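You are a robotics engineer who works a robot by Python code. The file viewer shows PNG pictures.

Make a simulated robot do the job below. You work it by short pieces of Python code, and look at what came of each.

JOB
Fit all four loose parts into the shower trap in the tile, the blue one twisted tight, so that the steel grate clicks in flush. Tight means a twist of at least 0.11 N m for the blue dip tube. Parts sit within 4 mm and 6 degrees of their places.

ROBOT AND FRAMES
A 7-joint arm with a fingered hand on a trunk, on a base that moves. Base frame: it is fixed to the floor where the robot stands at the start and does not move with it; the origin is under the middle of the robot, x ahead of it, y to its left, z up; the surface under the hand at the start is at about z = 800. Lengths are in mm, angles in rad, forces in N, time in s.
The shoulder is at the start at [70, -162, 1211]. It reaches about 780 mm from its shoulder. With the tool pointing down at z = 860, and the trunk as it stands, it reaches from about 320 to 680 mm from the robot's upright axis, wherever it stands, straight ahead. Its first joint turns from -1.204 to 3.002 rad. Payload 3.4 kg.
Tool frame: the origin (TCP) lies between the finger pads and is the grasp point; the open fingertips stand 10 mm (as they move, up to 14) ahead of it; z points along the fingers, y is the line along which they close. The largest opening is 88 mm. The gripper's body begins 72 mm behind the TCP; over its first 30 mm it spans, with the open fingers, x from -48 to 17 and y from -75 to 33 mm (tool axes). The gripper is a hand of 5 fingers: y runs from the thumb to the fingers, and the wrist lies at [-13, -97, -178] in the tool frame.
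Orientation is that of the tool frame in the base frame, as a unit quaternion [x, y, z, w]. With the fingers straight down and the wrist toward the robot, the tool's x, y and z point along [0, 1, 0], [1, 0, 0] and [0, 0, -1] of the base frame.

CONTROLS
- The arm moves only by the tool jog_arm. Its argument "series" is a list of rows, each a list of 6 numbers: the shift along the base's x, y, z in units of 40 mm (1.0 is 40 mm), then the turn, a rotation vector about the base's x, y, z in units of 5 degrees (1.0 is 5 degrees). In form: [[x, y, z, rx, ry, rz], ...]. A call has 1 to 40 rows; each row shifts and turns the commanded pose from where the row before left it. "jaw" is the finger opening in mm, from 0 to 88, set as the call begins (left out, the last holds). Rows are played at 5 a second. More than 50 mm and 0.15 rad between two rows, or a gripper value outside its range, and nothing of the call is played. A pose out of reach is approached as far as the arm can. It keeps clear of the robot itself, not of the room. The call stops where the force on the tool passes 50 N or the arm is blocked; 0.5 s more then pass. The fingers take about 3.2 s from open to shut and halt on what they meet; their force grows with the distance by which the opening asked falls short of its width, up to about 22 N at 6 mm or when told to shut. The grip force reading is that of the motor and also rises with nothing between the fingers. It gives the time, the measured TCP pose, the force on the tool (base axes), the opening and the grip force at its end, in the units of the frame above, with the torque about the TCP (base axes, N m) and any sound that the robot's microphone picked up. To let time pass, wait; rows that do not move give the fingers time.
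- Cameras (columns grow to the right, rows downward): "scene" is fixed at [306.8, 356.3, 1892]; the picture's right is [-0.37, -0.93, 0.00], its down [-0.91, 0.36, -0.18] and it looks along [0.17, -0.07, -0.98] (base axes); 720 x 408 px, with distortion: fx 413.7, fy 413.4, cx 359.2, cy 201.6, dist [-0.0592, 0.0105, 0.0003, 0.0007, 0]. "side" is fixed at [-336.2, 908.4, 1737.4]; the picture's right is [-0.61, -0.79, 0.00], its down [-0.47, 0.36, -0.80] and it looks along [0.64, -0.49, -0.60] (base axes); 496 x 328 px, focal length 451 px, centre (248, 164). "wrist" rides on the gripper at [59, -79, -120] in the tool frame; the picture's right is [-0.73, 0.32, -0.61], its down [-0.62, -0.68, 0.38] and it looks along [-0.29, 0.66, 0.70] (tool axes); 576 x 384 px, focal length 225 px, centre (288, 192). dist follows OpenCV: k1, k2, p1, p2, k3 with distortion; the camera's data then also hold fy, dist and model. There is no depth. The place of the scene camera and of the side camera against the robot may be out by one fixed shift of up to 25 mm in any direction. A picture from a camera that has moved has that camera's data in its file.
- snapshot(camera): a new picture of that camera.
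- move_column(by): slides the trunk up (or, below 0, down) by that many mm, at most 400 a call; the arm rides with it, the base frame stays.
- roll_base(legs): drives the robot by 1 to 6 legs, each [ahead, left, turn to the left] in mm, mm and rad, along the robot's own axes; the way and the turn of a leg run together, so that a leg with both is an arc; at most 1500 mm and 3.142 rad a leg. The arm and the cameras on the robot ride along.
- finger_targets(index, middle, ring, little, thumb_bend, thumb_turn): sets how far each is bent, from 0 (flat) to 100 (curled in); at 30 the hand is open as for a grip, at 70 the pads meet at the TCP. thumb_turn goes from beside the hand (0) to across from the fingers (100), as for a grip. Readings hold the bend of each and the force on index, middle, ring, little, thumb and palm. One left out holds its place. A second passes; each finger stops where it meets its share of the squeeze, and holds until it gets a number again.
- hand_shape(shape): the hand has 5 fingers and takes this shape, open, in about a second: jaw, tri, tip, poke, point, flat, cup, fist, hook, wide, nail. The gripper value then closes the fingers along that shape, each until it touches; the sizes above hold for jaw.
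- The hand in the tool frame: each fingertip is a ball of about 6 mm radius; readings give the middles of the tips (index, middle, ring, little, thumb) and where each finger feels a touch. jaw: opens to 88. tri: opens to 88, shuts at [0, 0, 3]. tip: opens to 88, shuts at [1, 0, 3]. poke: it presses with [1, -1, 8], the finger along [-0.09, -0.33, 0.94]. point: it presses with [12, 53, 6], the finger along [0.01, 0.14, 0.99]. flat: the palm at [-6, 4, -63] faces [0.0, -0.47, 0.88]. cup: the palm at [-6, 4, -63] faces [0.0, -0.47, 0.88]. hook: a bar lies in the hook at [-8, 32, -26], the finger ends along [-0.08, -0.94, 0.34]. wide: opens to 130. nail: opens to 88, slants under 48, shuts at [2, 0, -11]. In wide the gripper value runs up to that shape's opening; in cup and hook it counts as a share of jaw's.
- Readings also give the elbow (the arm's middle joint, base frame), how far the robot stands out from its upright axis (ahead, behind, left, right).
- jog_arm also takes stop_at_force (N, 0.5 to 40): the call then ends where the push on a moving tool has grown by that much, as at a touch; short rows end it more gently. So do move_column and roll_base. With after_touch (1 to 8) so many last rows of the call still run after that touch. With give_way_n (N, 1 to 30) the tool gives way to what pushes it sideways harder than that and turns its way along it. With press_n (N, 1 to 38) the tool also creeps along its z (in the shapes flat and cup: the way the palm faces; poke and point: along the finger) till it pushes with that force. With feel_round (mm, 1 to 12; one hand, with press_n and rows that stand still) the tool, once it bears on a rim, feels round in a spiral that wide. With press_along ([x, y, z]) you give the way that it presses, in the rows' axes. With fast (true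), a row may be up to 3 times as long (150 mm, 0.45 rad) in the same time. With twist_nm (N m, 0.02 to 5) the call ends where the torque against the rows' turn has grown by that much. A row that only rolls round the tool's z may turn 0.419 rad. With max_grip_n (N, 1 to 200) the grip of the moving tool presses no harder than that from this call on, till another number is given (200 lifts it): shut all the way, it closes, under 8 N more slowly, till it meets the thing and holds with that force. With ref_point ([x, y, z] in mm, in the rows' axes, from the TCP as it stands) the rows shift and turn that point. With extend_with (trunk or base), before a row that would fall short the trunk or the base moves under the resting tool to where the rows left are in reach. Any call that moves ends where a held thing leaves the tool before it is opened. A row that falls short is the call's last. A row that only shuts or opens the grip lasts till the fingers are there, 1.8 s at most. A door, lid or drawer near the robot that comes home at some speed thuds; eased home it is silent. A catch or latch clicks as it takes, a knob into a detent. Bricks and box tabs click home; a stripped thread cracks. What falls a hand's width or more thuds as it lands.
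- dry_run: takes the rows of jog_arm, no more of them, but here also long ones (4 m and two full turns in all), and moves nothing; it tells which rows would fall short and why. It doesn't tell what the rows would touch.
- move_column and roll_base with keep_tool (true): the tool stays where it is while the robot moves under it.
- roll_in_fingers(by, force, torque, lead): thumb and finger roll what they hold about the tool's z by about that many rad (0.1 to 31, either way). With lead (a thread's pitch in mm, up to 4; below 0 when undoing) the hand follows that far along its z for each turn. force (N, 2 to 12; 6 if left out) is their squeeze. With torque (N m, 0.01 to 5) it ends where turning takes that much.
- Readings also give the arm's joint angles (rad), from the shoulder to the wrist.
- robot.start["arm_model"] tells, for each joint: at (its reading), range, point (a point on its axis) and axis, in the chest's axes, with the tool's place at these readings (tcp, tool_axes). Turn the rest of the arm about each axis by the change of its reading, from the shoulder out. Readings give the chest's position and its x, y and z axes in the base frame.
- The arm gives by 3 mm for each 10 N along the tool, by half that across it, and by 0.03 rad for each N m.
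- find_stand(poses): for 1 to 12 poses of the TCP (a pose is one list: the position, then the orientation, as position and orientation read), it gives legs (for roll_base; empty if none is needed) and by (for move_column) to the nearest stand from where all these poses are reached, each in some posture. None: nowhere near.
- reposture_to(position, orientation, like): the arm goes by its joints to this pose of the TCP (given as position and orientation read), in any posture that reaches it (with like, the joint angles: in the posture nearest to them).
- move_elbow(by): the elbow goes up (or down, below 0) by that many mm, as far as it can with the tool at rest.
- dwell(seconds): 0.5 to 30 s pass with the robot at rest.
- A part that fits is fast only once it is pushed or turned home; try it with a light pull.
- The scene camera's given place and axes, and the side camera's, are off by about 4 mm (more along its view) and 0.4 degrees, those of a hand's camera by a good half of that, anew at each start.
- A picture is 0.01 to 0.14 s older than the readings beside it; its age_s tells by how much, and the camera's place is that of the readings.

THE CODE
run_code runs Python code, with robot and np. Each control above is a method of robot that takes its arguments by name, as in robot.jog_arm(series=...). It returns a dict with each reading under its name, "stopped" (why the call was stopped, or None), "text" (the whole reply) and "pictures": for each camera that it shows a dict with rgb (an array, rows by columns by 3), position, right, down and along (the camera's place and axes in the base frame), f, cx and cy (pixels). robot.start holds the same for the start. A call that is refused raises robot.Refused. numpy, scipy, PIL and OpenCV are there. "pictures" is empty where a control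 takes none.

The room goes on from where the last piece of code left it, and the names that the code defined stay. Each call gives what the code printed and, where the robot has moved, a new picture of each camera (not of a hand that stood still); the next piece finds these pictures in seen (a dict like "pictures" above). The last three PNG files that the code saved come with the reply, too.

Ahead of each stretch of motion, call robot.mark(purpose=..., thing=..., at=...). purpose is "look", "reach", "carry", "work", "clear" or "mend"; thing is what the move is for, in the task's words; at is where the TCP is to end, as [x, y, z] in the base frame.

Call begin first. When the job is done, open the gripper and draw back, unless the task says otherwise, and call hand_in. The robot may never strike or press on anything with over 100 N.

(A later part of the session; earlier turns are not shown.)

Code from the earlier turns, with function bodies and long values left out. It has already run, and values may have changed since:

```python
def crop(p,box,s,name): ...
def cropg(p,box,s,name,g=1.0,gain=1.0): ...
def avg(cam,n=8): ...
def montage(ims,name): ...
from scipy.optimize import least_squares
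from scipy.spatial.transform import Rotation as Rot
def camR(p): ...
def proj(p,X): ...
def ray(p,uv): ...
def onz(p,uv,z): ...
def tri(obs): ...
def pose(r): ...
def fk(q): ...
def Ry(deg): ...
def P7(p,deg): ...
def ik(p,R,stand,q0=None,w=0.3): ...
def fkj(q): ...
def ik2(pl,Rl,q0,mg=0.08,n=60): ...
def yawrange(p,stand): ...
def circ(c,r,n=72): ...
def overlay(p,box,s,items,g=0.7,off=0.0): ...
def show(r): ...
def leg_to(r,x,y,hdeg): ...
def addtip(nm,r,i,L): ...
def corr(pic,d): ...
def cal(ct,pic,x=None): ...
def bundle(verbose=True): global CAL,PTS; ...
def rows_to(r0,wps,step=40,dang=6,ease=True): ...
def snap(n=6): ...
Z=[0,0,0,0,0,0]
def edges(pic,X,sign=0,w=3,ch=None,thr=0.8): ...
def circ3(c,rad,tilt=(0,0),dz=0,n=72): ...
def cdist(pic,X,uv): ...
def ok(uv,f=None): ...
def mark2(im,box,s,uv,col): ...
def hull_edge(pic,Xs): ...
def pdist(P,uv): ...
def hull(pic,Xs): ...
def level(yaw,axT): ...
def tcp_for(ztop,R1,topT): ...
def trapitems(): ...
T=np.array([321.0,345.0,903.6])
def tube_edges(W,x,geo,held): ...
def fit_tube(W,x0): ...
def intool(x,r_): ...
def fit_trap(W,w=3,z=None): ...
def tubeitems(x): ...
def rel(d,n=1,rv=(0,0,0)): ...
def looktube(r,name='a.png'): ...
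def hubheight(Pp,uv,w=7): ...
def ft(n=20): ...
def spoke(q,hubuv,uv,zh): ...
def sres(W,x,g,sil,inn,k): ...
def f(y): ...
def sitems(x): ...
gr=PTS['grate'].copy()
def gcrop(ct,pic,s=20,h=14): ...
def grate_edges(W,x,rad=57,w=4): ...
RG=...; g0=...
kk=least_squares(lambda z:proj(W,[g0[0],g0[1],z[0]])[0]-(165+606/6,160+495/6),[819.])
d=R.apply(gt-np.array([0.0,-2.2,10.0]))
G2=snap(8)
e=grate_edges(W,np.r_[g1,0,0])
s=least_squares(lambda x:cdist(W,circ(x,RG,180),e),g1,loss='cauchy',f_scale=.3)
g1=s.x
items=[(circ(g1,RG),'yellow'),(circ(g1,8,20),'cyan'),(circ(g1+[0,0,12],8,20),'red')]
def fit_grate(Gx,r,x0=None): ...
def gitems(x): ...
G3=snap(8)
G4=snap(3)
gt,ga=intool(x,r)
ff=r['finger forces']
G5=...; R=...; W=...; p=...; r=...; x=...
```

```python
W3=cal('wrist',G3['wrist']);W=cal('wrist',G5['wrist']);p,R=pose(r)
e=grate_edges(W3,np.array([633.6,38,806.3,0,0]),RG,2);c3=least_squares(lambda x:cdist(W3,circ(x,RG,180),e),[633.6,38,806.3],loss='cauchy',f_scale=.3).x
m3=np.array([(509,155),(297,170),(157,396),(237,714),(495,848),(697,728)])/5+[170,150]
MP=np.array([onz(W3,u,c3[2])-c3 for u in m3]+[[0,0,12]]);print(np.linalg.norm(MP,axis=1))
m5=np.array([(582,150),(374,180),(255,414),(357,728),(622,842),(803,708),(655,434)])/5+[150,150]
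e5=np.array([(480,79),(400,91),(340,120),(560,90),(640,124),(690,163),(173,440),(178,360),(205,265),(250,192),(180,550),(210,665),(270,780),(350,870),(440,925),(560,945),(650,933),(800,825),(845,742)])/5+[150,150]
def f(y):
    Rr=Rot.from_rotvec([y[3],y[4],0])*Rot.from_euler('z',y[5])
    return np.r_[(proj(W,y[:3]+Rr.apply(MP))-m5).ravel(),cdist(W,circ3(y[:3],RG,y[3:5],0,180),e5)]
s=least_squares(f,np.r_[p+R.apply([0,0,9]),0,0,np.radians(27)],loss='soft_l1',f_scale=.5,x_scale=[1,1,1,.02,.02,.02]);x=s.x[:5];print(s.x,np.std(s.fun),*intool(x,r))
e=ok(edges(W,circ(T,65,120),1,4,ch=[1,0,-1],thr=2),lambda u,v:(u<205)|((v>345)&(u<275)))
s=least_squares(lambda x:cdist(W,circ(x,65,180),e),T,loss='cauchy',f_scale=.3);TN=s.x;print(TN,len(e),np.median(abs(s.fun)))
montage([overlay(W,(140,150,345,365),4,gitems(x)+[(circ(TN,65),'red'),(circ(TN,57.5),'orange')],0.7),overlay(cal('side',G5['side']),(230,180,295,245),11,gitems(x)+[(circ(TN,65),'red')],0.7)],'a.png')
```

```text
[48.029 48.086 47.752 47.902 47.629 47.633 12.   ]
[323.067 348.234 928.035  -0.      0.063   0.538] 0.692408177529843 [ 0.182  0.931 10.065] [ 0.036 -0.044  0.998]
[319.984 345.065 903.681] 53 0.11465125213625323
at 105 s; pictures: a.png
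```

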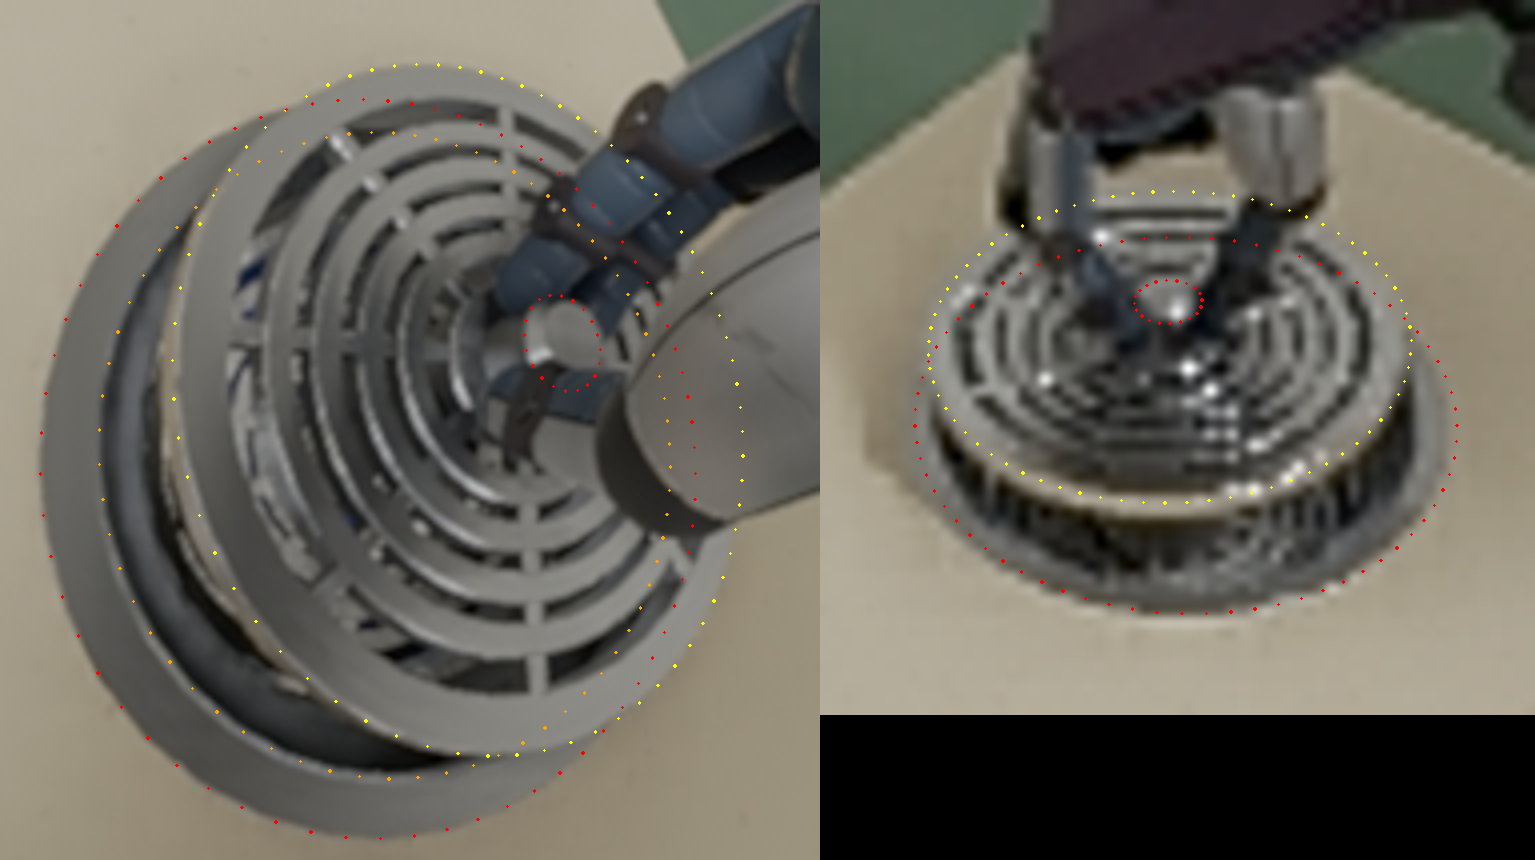

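```python
def f2(y):
    Rr=Rot.from_rotvec([y[3],y[4],0])*Rot.from_euler('z',y[5])
    return (proj(W,y[:3]+Rr.apply(MP))-m5).ravel()
s=least_squares(f2,np.r_[x,0.54],x_scale=[1,1,1,.02,.02,.02]);print(s.x,s.fun,*intool(s.x,r));xs=s.x
def f3(y):
    return np.r_[f2(y),cdist(W,circ3(y[:3],y[6],y[3:5],0,180),e5)]
s=least_squares(f3,np.r_[xs,RG],x_scale=[1,1,1,.02,.02,.02,1]);print(s.x,s.fun,*intool(s.x,r))
```

```text
[323.472 348.323 927.339  -0.018   0.046   0.531] [ 0.23   0.507  0.516 -0.291 -0.059  0.378  0.352  0.538 -0.46   0.12   0.063  0.076 -0.612 -1.441] [-0.045  1.283 10.759] [ 0.012 -0.044  0.999]
[323.318 348.184 927.672   0.001   0.063   0.536  57.37 ] [ 0.536  0.023  1.081 -0.848  0.57   0.525  0.937  1.238 -0.566  0.458 -0.718  0.168 -0.115 -1.027 -0.406 -0.146  0.531 -0.518 -0.462  0.347  1.32
  0.414 -0.385 -0.384  1.198  0.556 -0.271 -1.14  -1.222  0.174  0.118 -0.042  0.187] [-0.033  1.075 10.427] [ 0.037 -0.042  0.998]
at 105 s; pictures: none, as the robot has not moved
```

```python
gT=np.array([0,1.1,10.5]);gA=np.array([0.022,-0.044,0.999])
R1=level(45,gA)
tgt=np.array([TN[0],TN[1],TN[2]+9.5])-R1.apply(gT);print(tgt-p)
r=robot.jog_arm(series=rows_to(r,[(tgt,R1,5)]),stop_at_force=3);show(r)
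G6=snap(8);rG6=r;W=cal('wrist',G6['wrist']);p,R=pose(r)
a=R.apply(gA);x=np.r_[p+R.apply(gT),a[1],-a[0]]
def fit_trap2(W,w=5):
    e=ok(edges(W,circ(T,65,120),1,w,ch=[1,0,-1],thr=2),lambda u,v:(u<235)|((v>340)&(u<290)))
    s=least_squares(lambda x:cdist(W,circ(x,65,180),e),T,loss='cauchy',f_scale=.3);print('trap',s.x,len(e),np.median(abs(s.fun)));return s.x
TN=fit_trap2(W);print(x)
Rr=Rot.from_rotvec([x[3],x[4],0])*Rot.from_euler('z',0.535)
overlay(W,(150,150,345,365),5,gitems(x)+[(circ(TN,65),'red'),(x[:3]+Rr.apply(MP),'lime')],0.7).save('a.png')
```

```text
[ -3.882  -3.276 -14.48 ]
stopped : None
t : 106.4
position : [320.2, 345.0, 924.6]
wrist_force : [-0.5, -0.7, -2.4]
moment : [0.01, -0.04, 0.02]
finger_gap : 7.1
gripper_force : 16.0
bend : [67.0, 67.0, 100.0, 100.0, 66.0, 100.0]
finger forces : [6.3, 13.5, 0.0, 0.0, 15.1, 0.0]
fingertips : [[7.3, 7.4, 4.2], [-8.1, 9.8, 2.8], [-21.4, -4.5, -55.1], [-30.5, -5.1, -59.2], [1.7, -9.8, 1.8]]
joint angles : [1.738, 0.113, -2.222, 2.342, -2.564, 1.367, -0.96]
robot x, y, heading : [21.8, 142.0, 0.452]
chest position : [23.1, 143.3, 1209.6]
ypr [45.322 -2.675 -1.381]
touch : [[5.5, 6.1, 2.4], [-5.3, 6.7, 5.1], None, None, [1.1, -6.4, 1.8]]
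joints allow a turn about the tool's z of : [6.283, -1.571]
trap [321.142 344.474 904.919] 59 0.10554297497054635
[321.497 345.952 914.166   0.     -0.003]
at 106 s; pictures: scene, wrist, side, a.png
```

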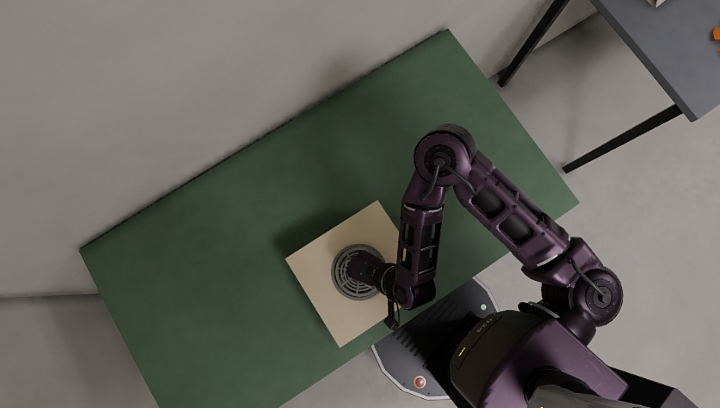

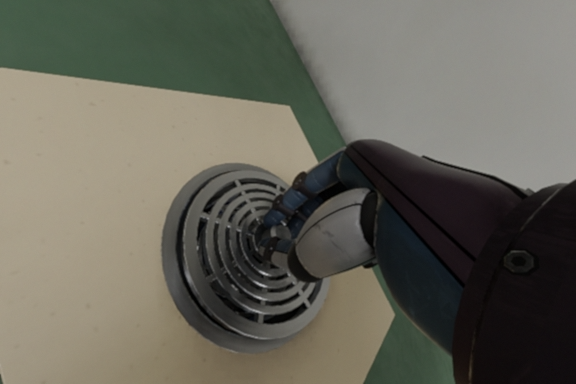

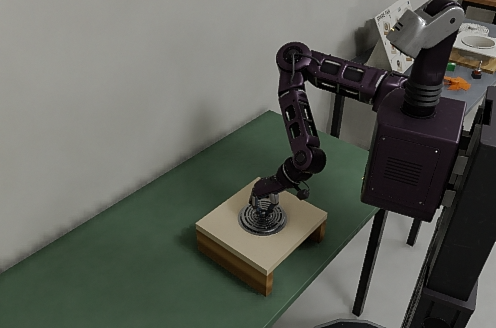

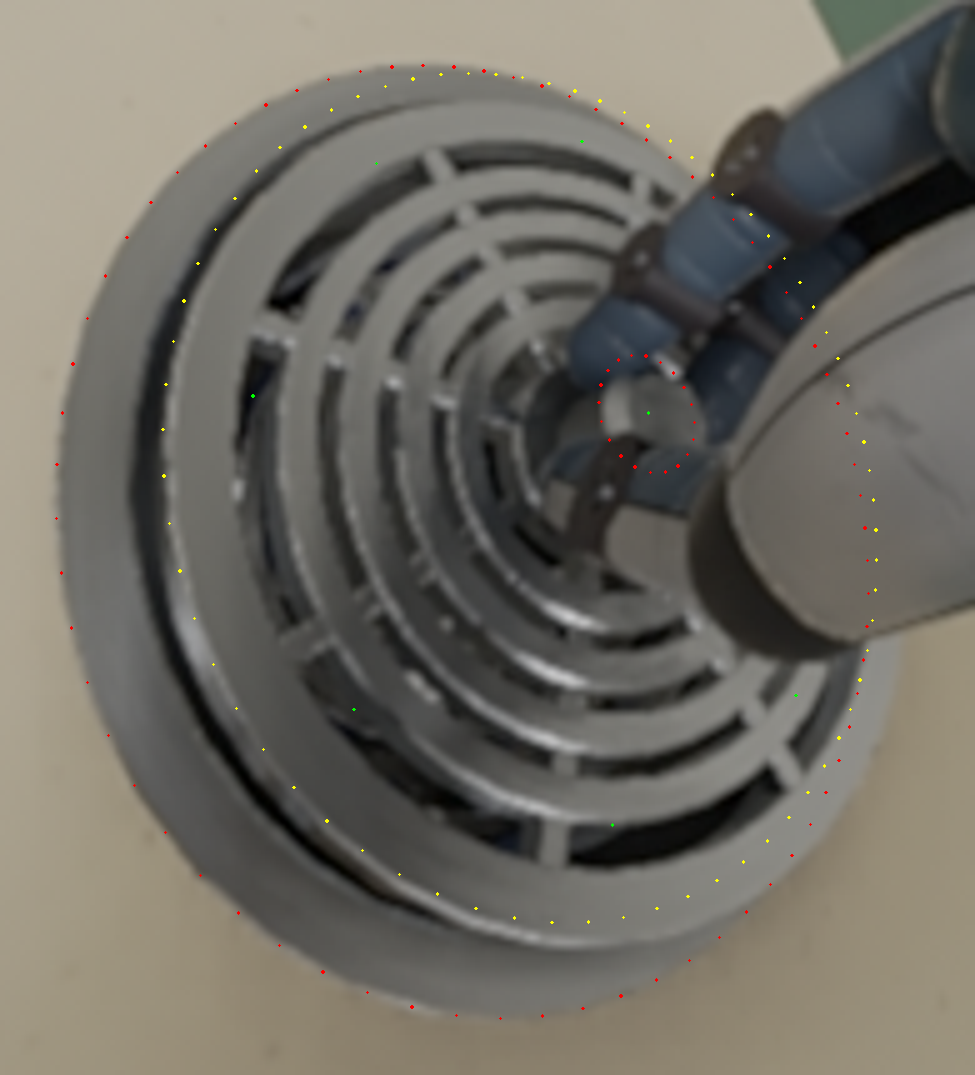

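```python
m5=np.array([(641,185),(438,165),(267,325),(305,645),(553,843),(788,770),(653,428)])/5+[150,150]
e5=np.array([(480,99),(400,109),(320,140),(250,197),(200,280),(172,400),(177,530),(205,650),(265,765),(350,860),(450,920),(580,946),(690,930),(790,870)])/5+[150,150]
s=least_squares(f2,np.r_[x,0.35],x_scale=[1,1,1,.02,.02,.02]);print(s.x,np.std(s.fun),*intool(s.x,r));xs=s.x
s=least_squares(f3,np.r_[xs,RG],x_scale=[1,1,1,.02,.02,.02,1]);print(s.x,np.std(s.fun),*intool(s.x,r));x=s.x[:5]
montage([overlay(W,(150,150,345,365),4,gitems(x)+[(circ(TN,65),'red')],0.7),overlay(cal('side',G6['side']),(230,180,295,245),11,gitems(x)+[(circ(TN,65),'red')],0.7)],'a.png')
overlay(cal('scene',G6['scene']),(325,238,393,306),12,gitems(x)+[(circ(TN,65),'red')],0.7).save('b.png')
```

```text
[321.421 343.231 915.507  -0.075  -0.034   0.289] 0.5788880624540919 [-1.894 -0.823  9.112] [-0.053 -0.076  0.996]
[321.316 343.269 915.486  -0.066  -0.023   0.293  57.108] 0.5976005188663055 [-1.791 -0.871  9.129] [-0.039 -0.077  0.996]
at 106 s; pictures: a.png, b.png
```

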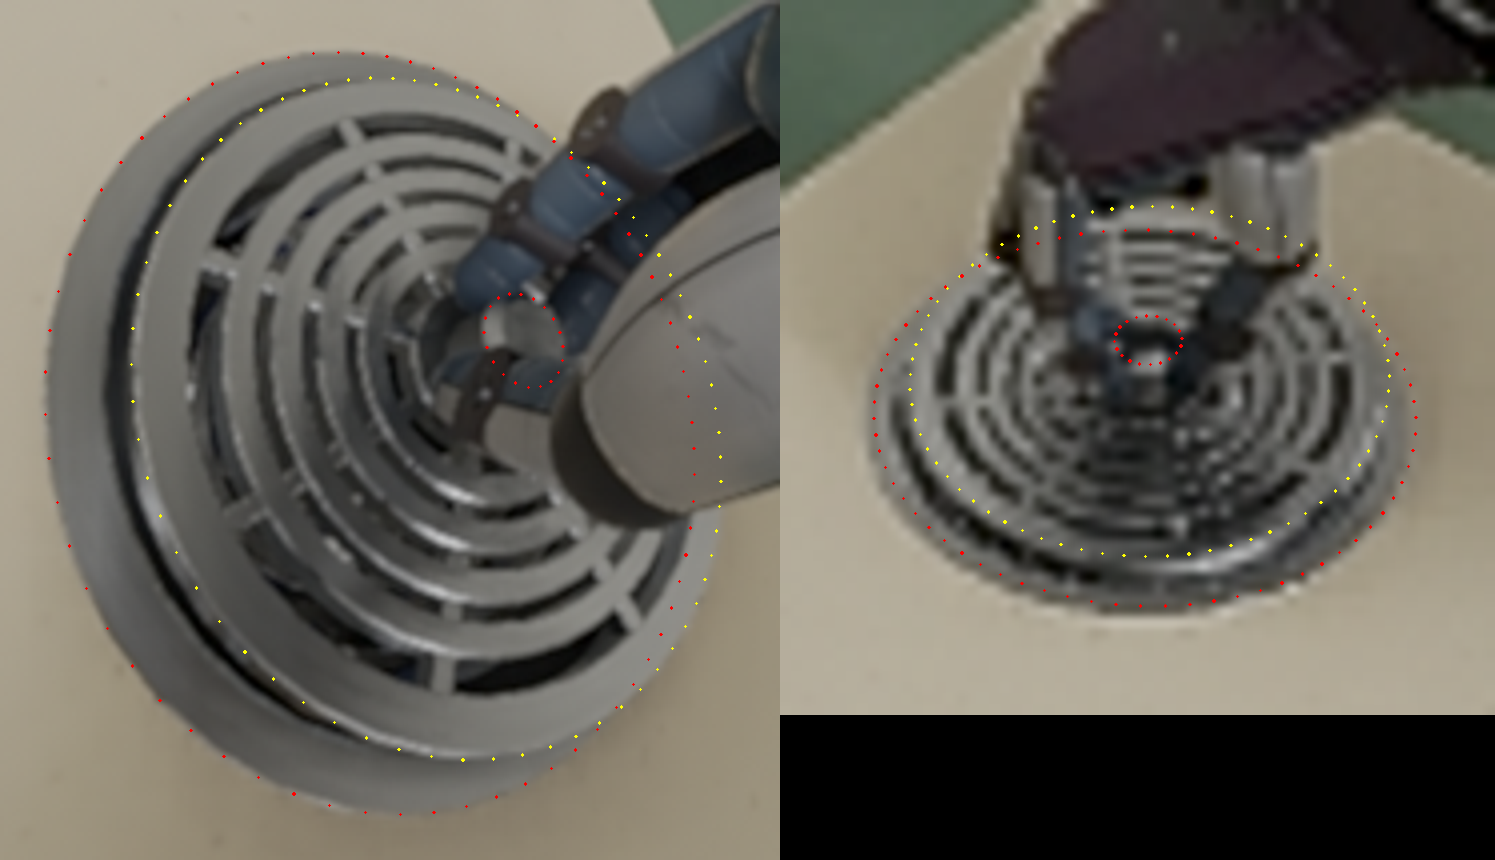

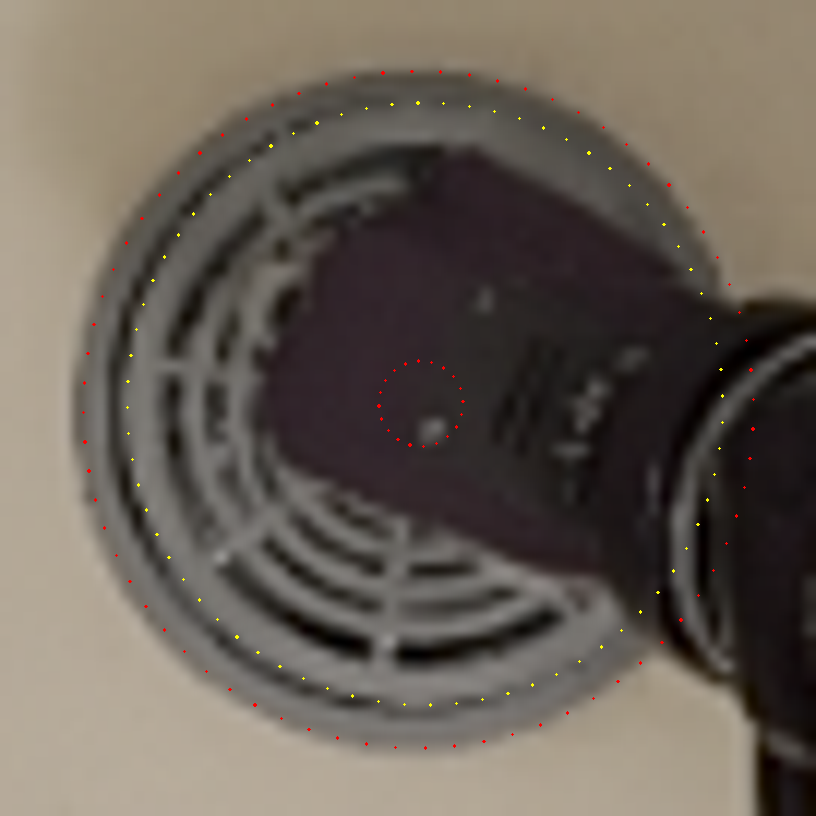

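```python
rp=(x[:3]-[0,0,3]-p).tolist()
r=robot.jog_arm(series=rel([-0.1,1.7,-3],1,(2.6,1.4,0))+rel([0,0,-13],5),ref_point=rp,stop_at_force=4);print(r['text'])
G7=snap(8);rG7=r;W=cal('wrist',G7['wrist']);p,R=pose(r);TN=fit_trap2(W)
xx=np.r_[TN,0,0];print(R.inv().apply(TN-p))
overlay(W,(150,140,345,365),5,gitems(xx)+[(circ(TN,65),'red')],0.7).save('a.png')
montage([cropg(G7['scene'],(325,238,393,306),10,None,0.7),cropg(G7['side'],(230,180,295,245),11,None,0.7)],'b.png')
```

```text
t: 108.0
position: [321.8, 345.4, 914.4]
orientation: [0.382, 0.923, 0.034, 0.001]
wrist_force: [0.0, -0.5, -2.0]
moment: [0.0, -0.01, 0.02]
finger_gap: 7.9
gripper_force: 15.7
shape: tri
bend: [68.0, 66.0, 100.0, 100.0, 65.0, 100.0]
finger forces: [4.1, 12.7, 0.0, 0.0, 14.0, 0.1]
fingertips: [[6.5, 8.6, 3.1], [-6.5, 10.4, 3.1], [-21.4, -4.5, -55.1], [-30.5, -5.1, -59.2], [0.9, -10.4, 1.5]]
touch: [[4.1, 6.0, 2.8], [-5.4, 8.1, 4.3], -, -, [-0.2, -7.5, 2.2]]
joint angles: [1.698, 0.141, -2.244, 2.337, -2.648, 1.354, -0.934]
elbow: [444.6, 146.8, 1235.0]
joints allow a turn about the tool's z of: [6.283, -1.571]
trunk travel left (down, up): [-696.0, 244.0]
robot x, y, heading: [21.8, 142.0, 0.452]
stands out: [443.0, 261.0, 261.0, 261.0]
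chest position: [23.0, 143.1, 1209.6]
chest axes: [[0.8989, 0.4381, -0.0008], [-0.4381, 0.8989, 0.0009], [0.0011, -0.0004, 1.0]]
stopped in row 6: the force on the tool changed by as much as was asked; the commanded pose now lies on the row's line, as far along as the tool got
trap [320.661 344.234 902.175] 54 0.10626371241966234
[-0.312 -2.404 12.093]
at 108 s; pictures: scene, wrist, side, a.png, b.png
```

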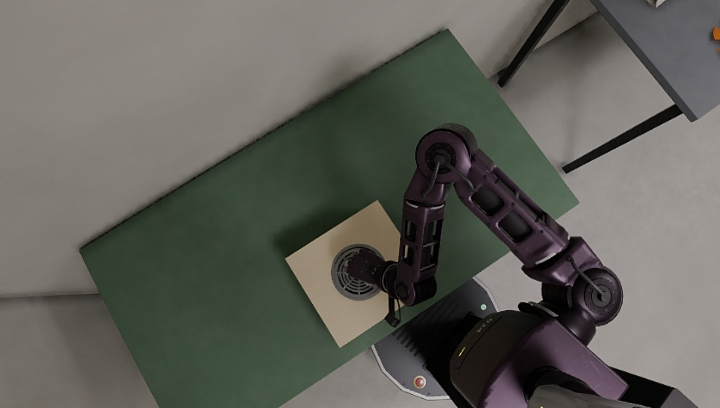

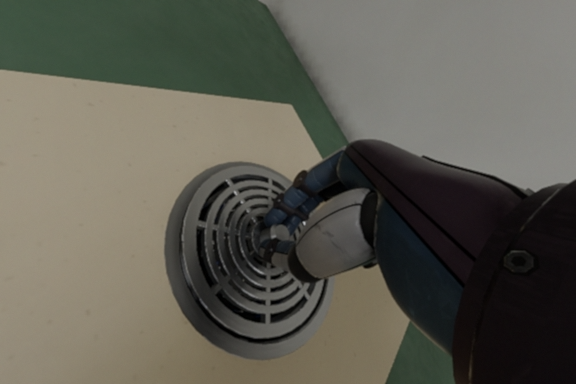

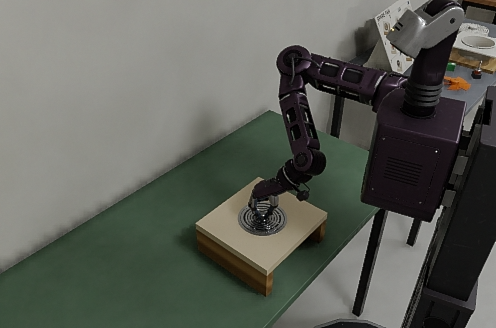

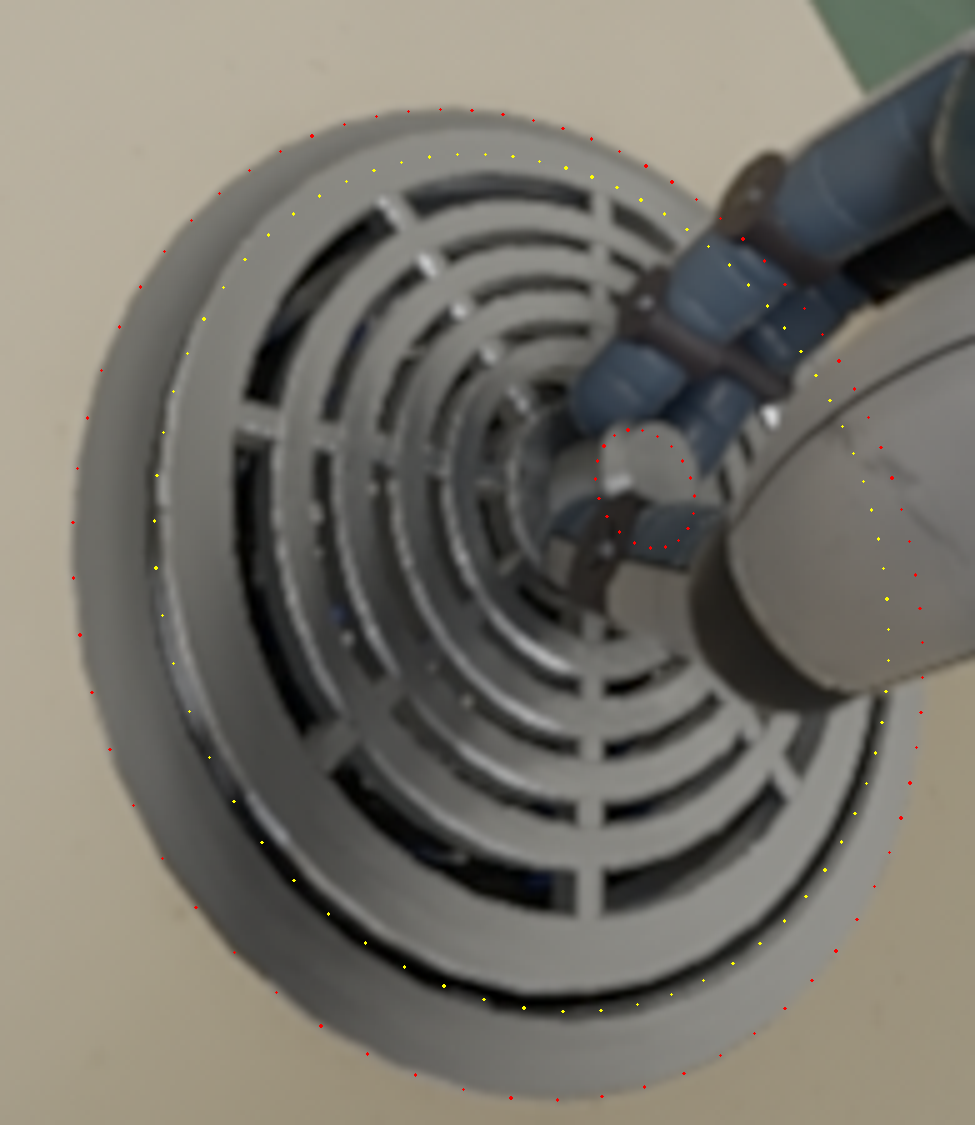

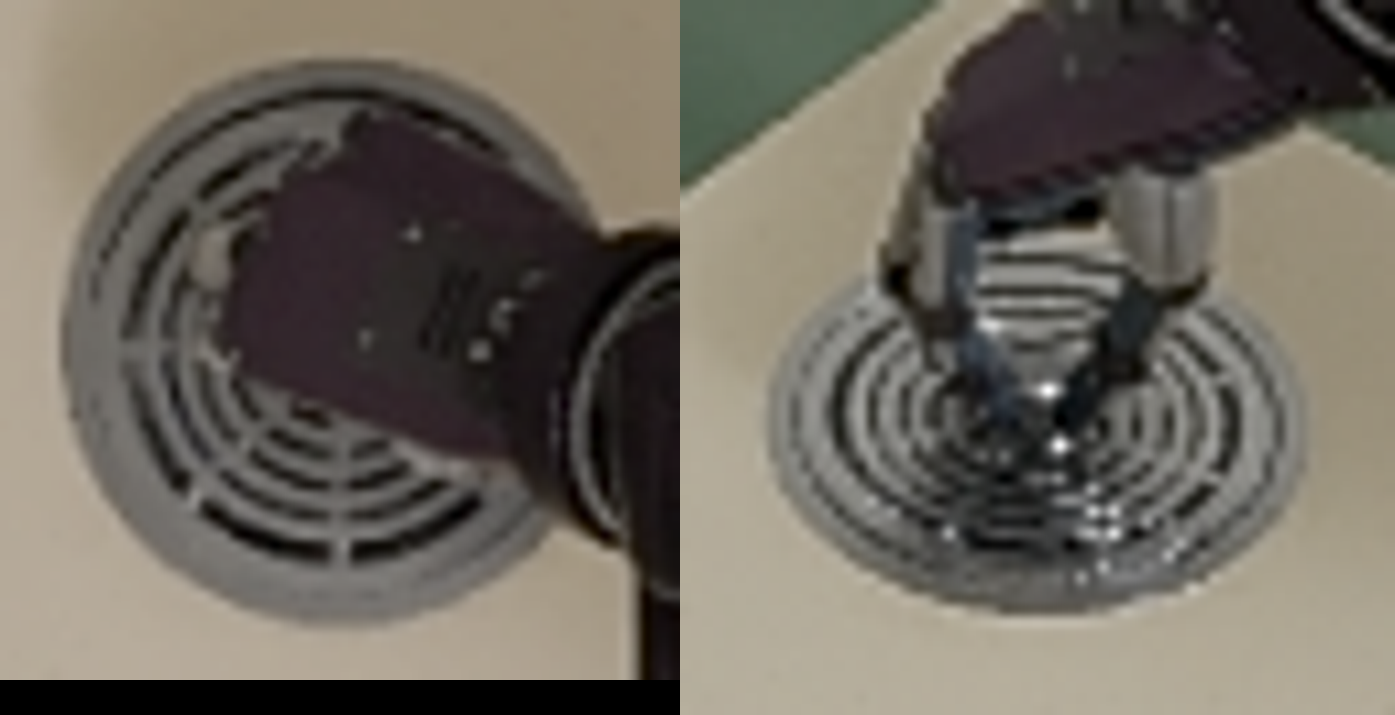

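```python
m5=np.array([(601,207),(397,213),(255,425),(331,748),(590,891),(785,778),(650,482)])/5+[150,140]
e5=np.array([(480,125),(400,135),(320,167),(260,222),(165,440),(164,530),(178,640),(225,765),(300,875),(400,953),(480,985),(560,993),(660,980),(760,928),(820,855),(860,765)])/5+[150,140]
s=least_squares(f2,np.r_[TN,0,0,0.45],x_scale=[1,1,1,.02,.02,.02]);print(s.x,s.x[:3]-TN,np.std(s.fun),*intool(s.x,r));xs=s.x
s=least_squares(f3,np.r_[xs,RG],x_scale=[1,1,1,.02,.02,.02,1]);print(s.x,s.x[:3]-TN,np.std(s.fun),*intool(s.x,r));x=s.x[:5]
```

```text
[321.068 346.178 902.729   0.045   0.024   0.45 ] [0.408 1.943 0.555] 0.4514628958825491 [ 0.785 -0.71  11.671] [ 0.025 -0.049  0.998]
[321.012 346.104 903.244   0.046   0.027   0.45   57.782] [0.352 1.869 1.069] 0.5638264527729956 [ 0.785 -0.769 11.152] [ 0.027 -0.05   0.998]
at 108 s; pictures: none, as the robot has not moved
```

```python
robot.mark(purpose='work',thing='steel grate',at=[323.3,343.7,911])
r=robot.jog_arm(series=rel([1.5,-1.8,-1],2,(-1.2,0,0))+[Z]*3,press_n=5);print(r['text'])
def lookgrate(r):
    Gx=snap(8);W=cal('wrist',Gx['wrist']);p,R=pose(r);TN=fit_trap2(W)
    xx=np.r_[TN,0,0];print(R.inv().apply(TN-p))
    overlay(W,(150,140,345,365),5,gitems(xx)+[(circ(TN,65),'red')],0.7).save('a.png')
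    montage([cropg(Gx['scene'],(325,238,393,306),10,None,0.7),cropg(Gx['side'],(230,180,295,245),11,None,0.7)],'b.png')
    return Gx,W,TN
G8,W,TN=lookgrate(r)
```

```text
t: 109.6
position: [322.9, 342.6, 909.2]
orientation: [0.382, 0.924, 0.023, 0.004]
wrist_force: [-2.9, -2.1, 2.4]
mean force: [-3.68, -0.02, 2.43]
moment: [-0.03, -0.07, -0.11]
finger_gap: 8.1
gripper_force: 15.6
shape: tri
bend: [66.0, 68.0, 100.0, 100.0, 66.0, 100.0]
finger forces: [8.5, 21.5, 0.0, 0.0, 17.1, 0.1]
fingertips: [[9.1, 10.2, 3.0], [-7.6, 9.2, 3.4], [-21.4, -4.5, -55.1], [-30.5, -5.1, -59.2], [2.4, -8.9, 2.2]]
touch: [[7.5, 7.3, 3.4], [-5.1, 6.8, 7.4], -, -, [3.5, -6.6, 1.9]]
joint angles: [1.698, 0.14, -2.25, 2.327, -2.628, 1.342, -0.948]
elbow: [444.6, 146.8, 1235.0]
joints allow a turn about the tool's z of: [6.283, -1.571]
trunk travel left (down, up): [-696.0, 244.0]
robot x, y, heading: [21.8, 142.0, 0.452]
stands out: [442.0, 261.0, 261.0, 261.0]
chest position: [23.1, 142.7, 1208.4]
chest axes: [[0.899, 0.438, 0.0], [-0.438, 0.899, 0.0007], [0.0003, -0.0006, 1.0]]
heard: snap
trap [320.354 344.155 903.859] 55 0.11869591618151454
[ 2.847 -0.94   5.333]
at 110 s; pictures: scene, wrist, side, a.png, b.png
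```

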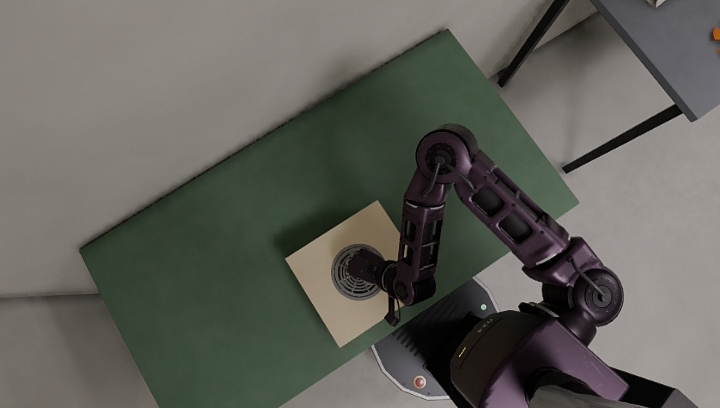

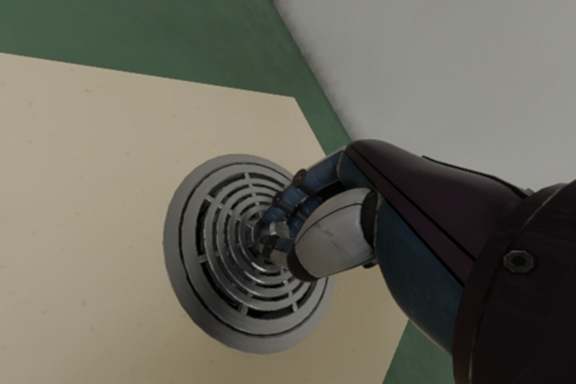

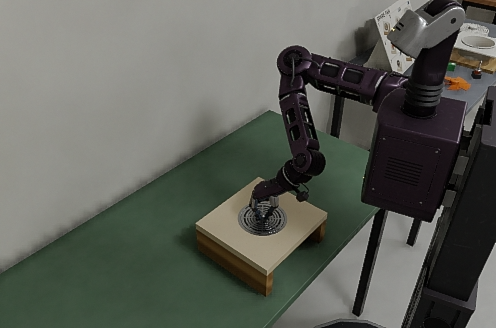

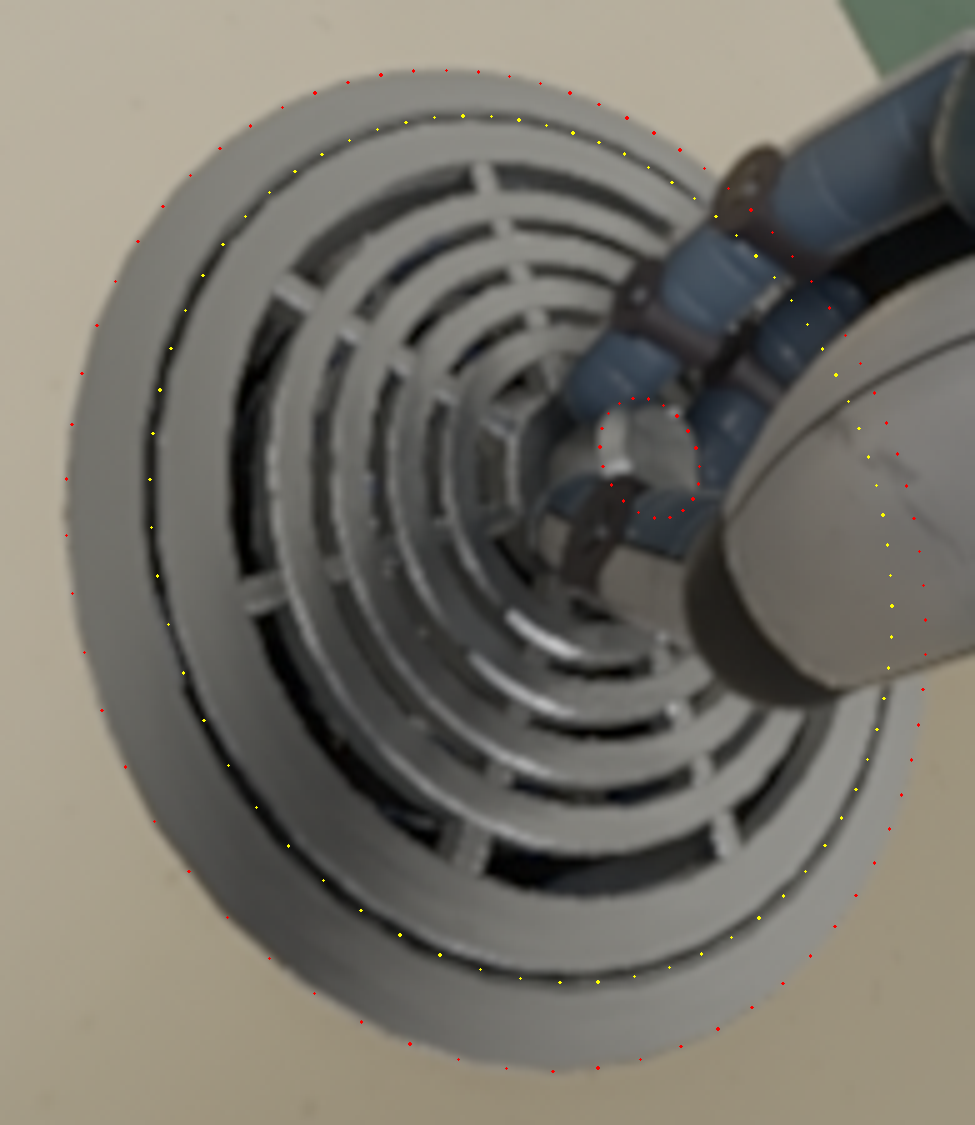

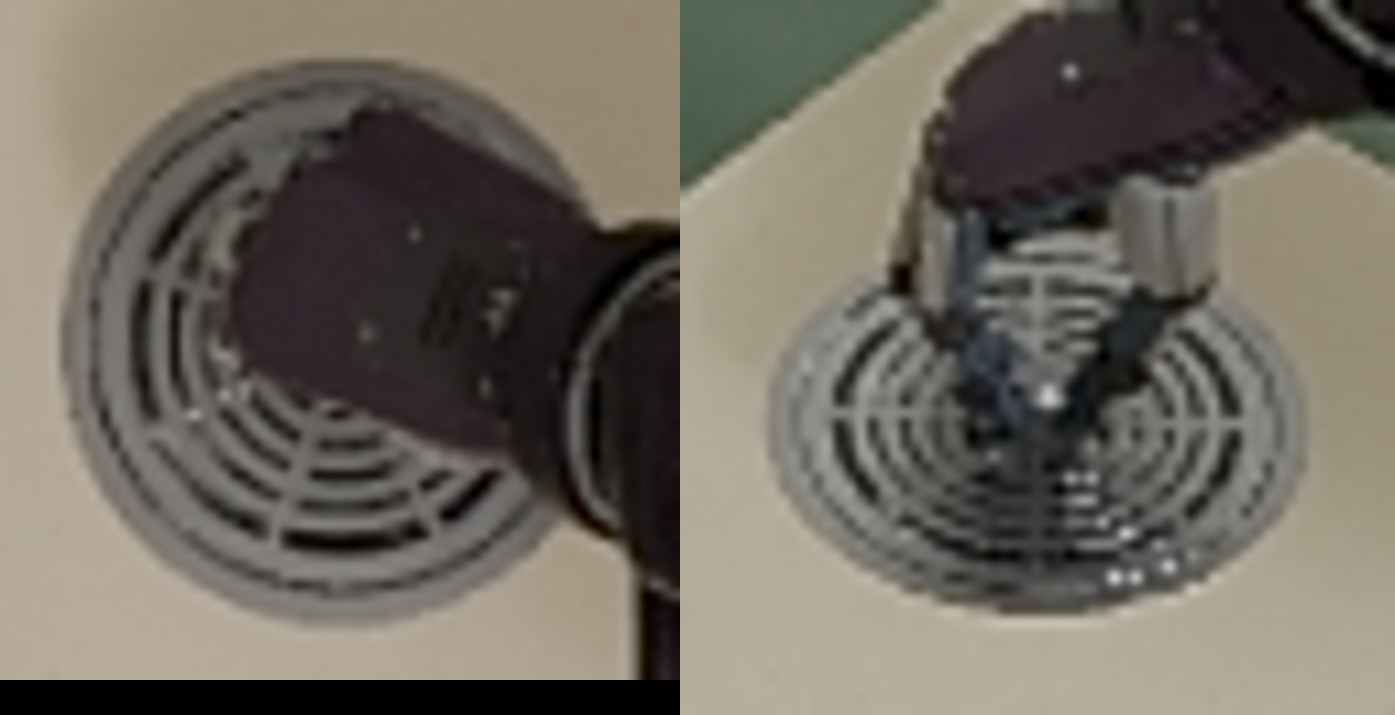

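```python
r=robot.jog_arm(series=rel([-1.2,0,3],4)+[Z,Z,Z],stop_at_force=5.5);print(r['text'])
G9,W,TN=lookgrate(r)
```

```text
t: 111.1
position: [322.7, 342.4, 909.7]
orientation: [0.384, 0.923, 0.021, 0.005]
wrist_force: [0.9, -1.8, -4.9]
mean force: [0.5, -1.06, -4.75]
moment: [-0.08, -0.09, -0.13]
finger_gap: 7.8
gripper_force: 16.0
shape: tri
bend: [66.0, 67.0, 100.0, 100.0, 66.0, 100.0]
finger forces: [7.9, 21.4, 0.0, 0.0, 14.6, 0.1]
fingertips: [[9.1, 10.2, 3.0], [-7.6, 9.2, 3.4], [-21.4, -4.5, -55.1], [-30.5, -5.1, -59.2], [1.9, -9.9, 2.1]]
touch: [[7.1, 6.7, 2.8], [-4.5, 7.3, 6.7], -, -, [2.1, -5.5, 1.8]]
joint angles: [1.698, 0.136, -2.246, 2.33, -2.623, 1.351, -0.944]
elbow: [443.1, 145.7, 1234.3]
joints allow a turn about the tool's z of: [6.283, -1.571]
trunk travel left (down, up): [-696.0, 244.0]
robot x, y, heading: [21.8, 142.0, 0.452]
stands out: [444.0, 261.0, 261.0, 261.0]
chest position: [24.0, 143.2, 1209.1]
chest axes: [[0.899, 0.438, -0.0012], [-0.438, 0.899, 0.001], [0.0015, -0.0004, 1.0]]
trap [320.838 344.357 903.047] 55 0.1098567026425865
[ 2.654 -0.225  6.668]
at 111 s; pictures: scene, wrist, side, a.png, b.png
```

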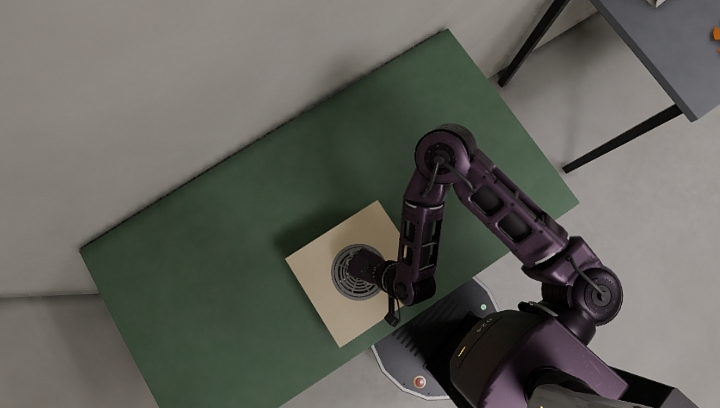

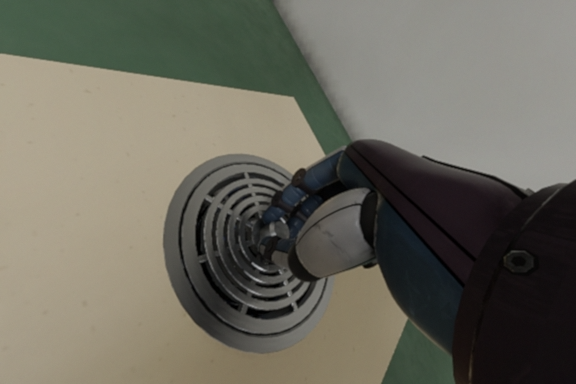

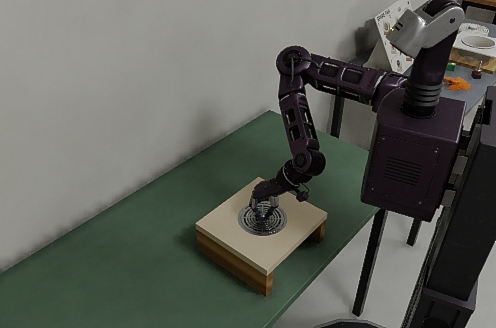

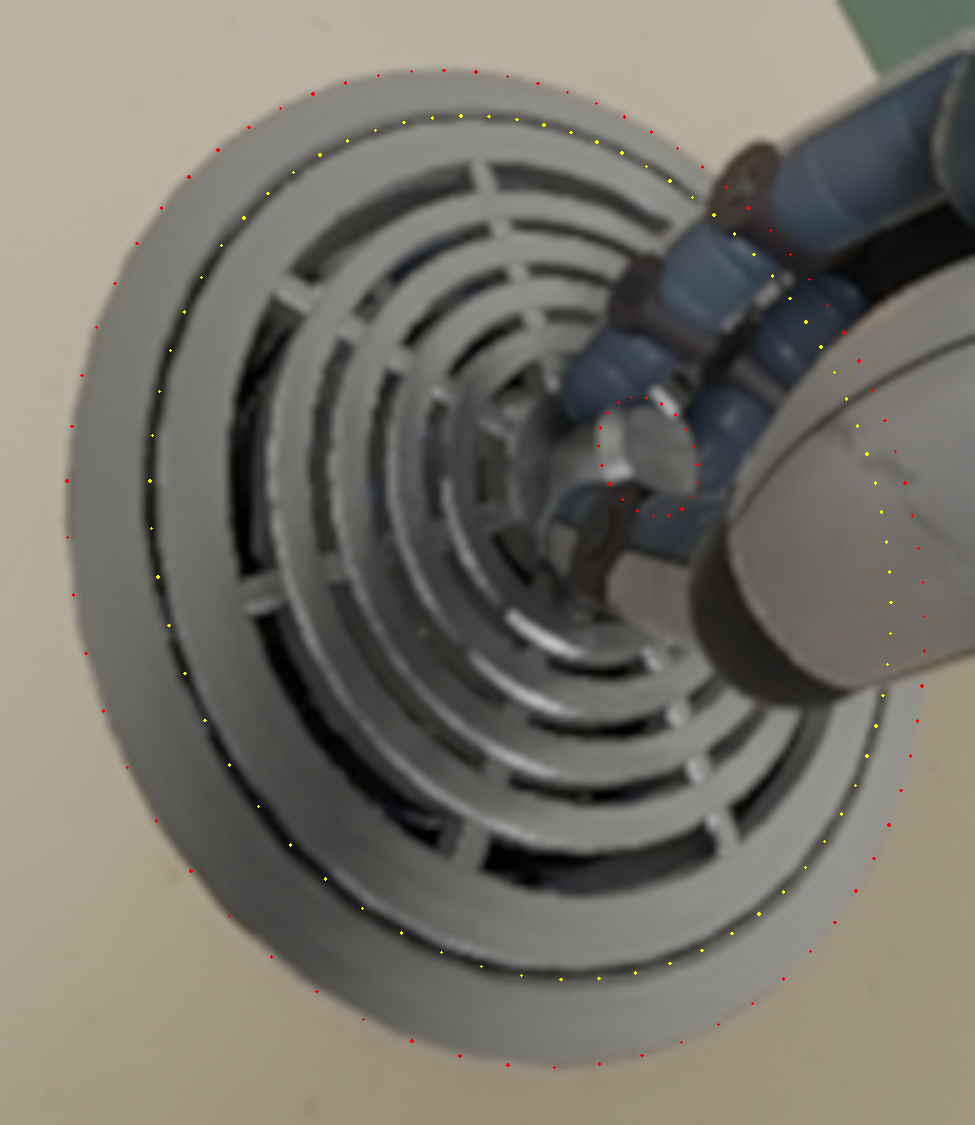

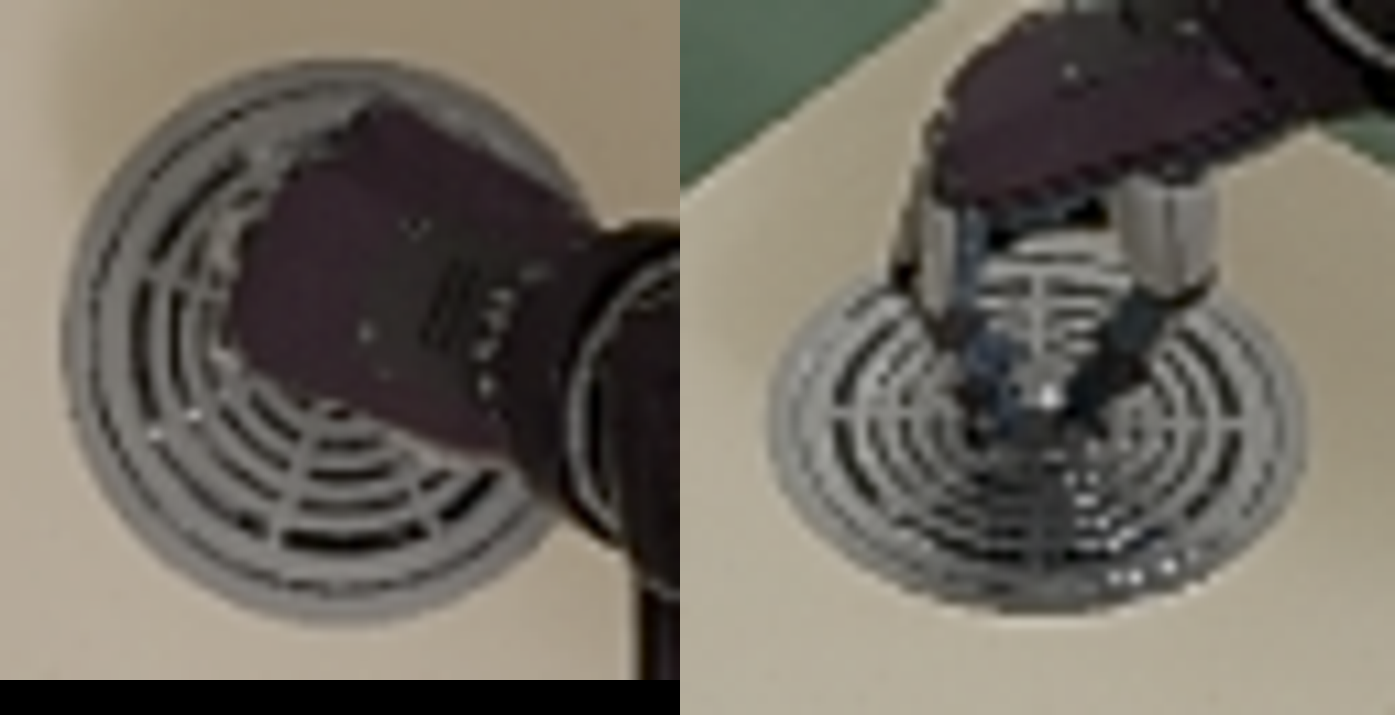

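```python
robot.mark(purpose='clear',thing='steel grate',at=[385,280,1040])
r=robot.jog_arm(series=[Z],jaw=40);show(r)
p,R=pose(r)
rows=rows_to(r,[(p+[0,0,30],R,15),([385,280,1040],Ry(42),28)])
print(robot.dry_run(series=rows)['text'].split('\n')[0])
r=robot.jog_arm(series=rows,jaw=80);show(r)
GF=snap(10);W=cal('wrist',GF['wrist']);TN=fit_trap(W,4)
u,v=proj(W,TN)[0].astype(int)
overlay(W,(u-85,v-80,u+85,v+80),6,gitems(np.r_[TN,0,0])+[(circ(TN,65),'red')],0.7).save('a.png')
montage([cropg(GF['scene'],(325,238,393,306),10,None,0.7),cropg(GF['side'],(230,180,295,245),11,None,0.7)],'b.png')
```

```text
stopped : None
t : 112.6
position : [321.7, 343.3, 911.9]
wrist_force : [-0.7, 0.1, -0.3]
moment : [0.02, 0.02, -0.03]
finger_gap : 39.3
gripper_force : 0.1
bend : [52.0, 52.0, 96.0, 97.0, 53.0, 100.0]
finger forces : [0.1, 0.0, 0.0, 0.0, 0.0, 0.0]
fingertips : [[8.3, 26.2, 3.7], [-8.6, 25.3, 2.7], [-21.5, -6.0, -48.0], [-30.8, -7.2, -51.7], [-0.8, -27.9, 3.1]]
joint angles : [1.702, 0.14, -2.244, 2.332, -2.623, 1.346, -0.948]
robot x, y, heading : [21.8, 142.1, 0.452]
chest position : [23.1, 143.4, 1210.6]
ypr [45.062 -2.567  0.69 ]
mean force : [0.26, -0.55, -1.33]
joints allow a turn about the tool's z of : [6.283, -1.571]
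every row is in reach
stopped : None
t : 114.6
position : [384.2, 281.9, 1041.0]
wrist_force : [-0.4, -0.5, -0.6]
moment : [0.02, 0.01, 0.03]
finger_gap : 78.9
gripper_force : 0.0
bend : [33.0, 34.0, 95.0, 96.0, 36.0, 98.0]
finger forces : [0.1, 0.0, 0.0, 0.0, 0.1, 0.1]
fingertips : [[7.6, 46.0, 2.9], [-6.5, 45.5, 3.0], [-20.8, -5.6, -47.2], [-30.8, -7.2, -51.7], [-0.1, -46.2, 1.6]]
joint angles : [2.162, 0.532, -2.168, 2.482, -2.183, 1.091, -1.281]
robot x, y, heading : [21.8, 142.0, 0.452]
chest position : [23.3, 143.2, 1210.9]
ypr [41.842 -0.105  0.047]
joints allow a turn about the tool's z of : [5.061, -0.698]
trap [320.408 345.234 903.752] [320.406 345.267] 121 0.07079908494445801
at 115 s; pictures: scene, wrist, side, a.png, b.png
```

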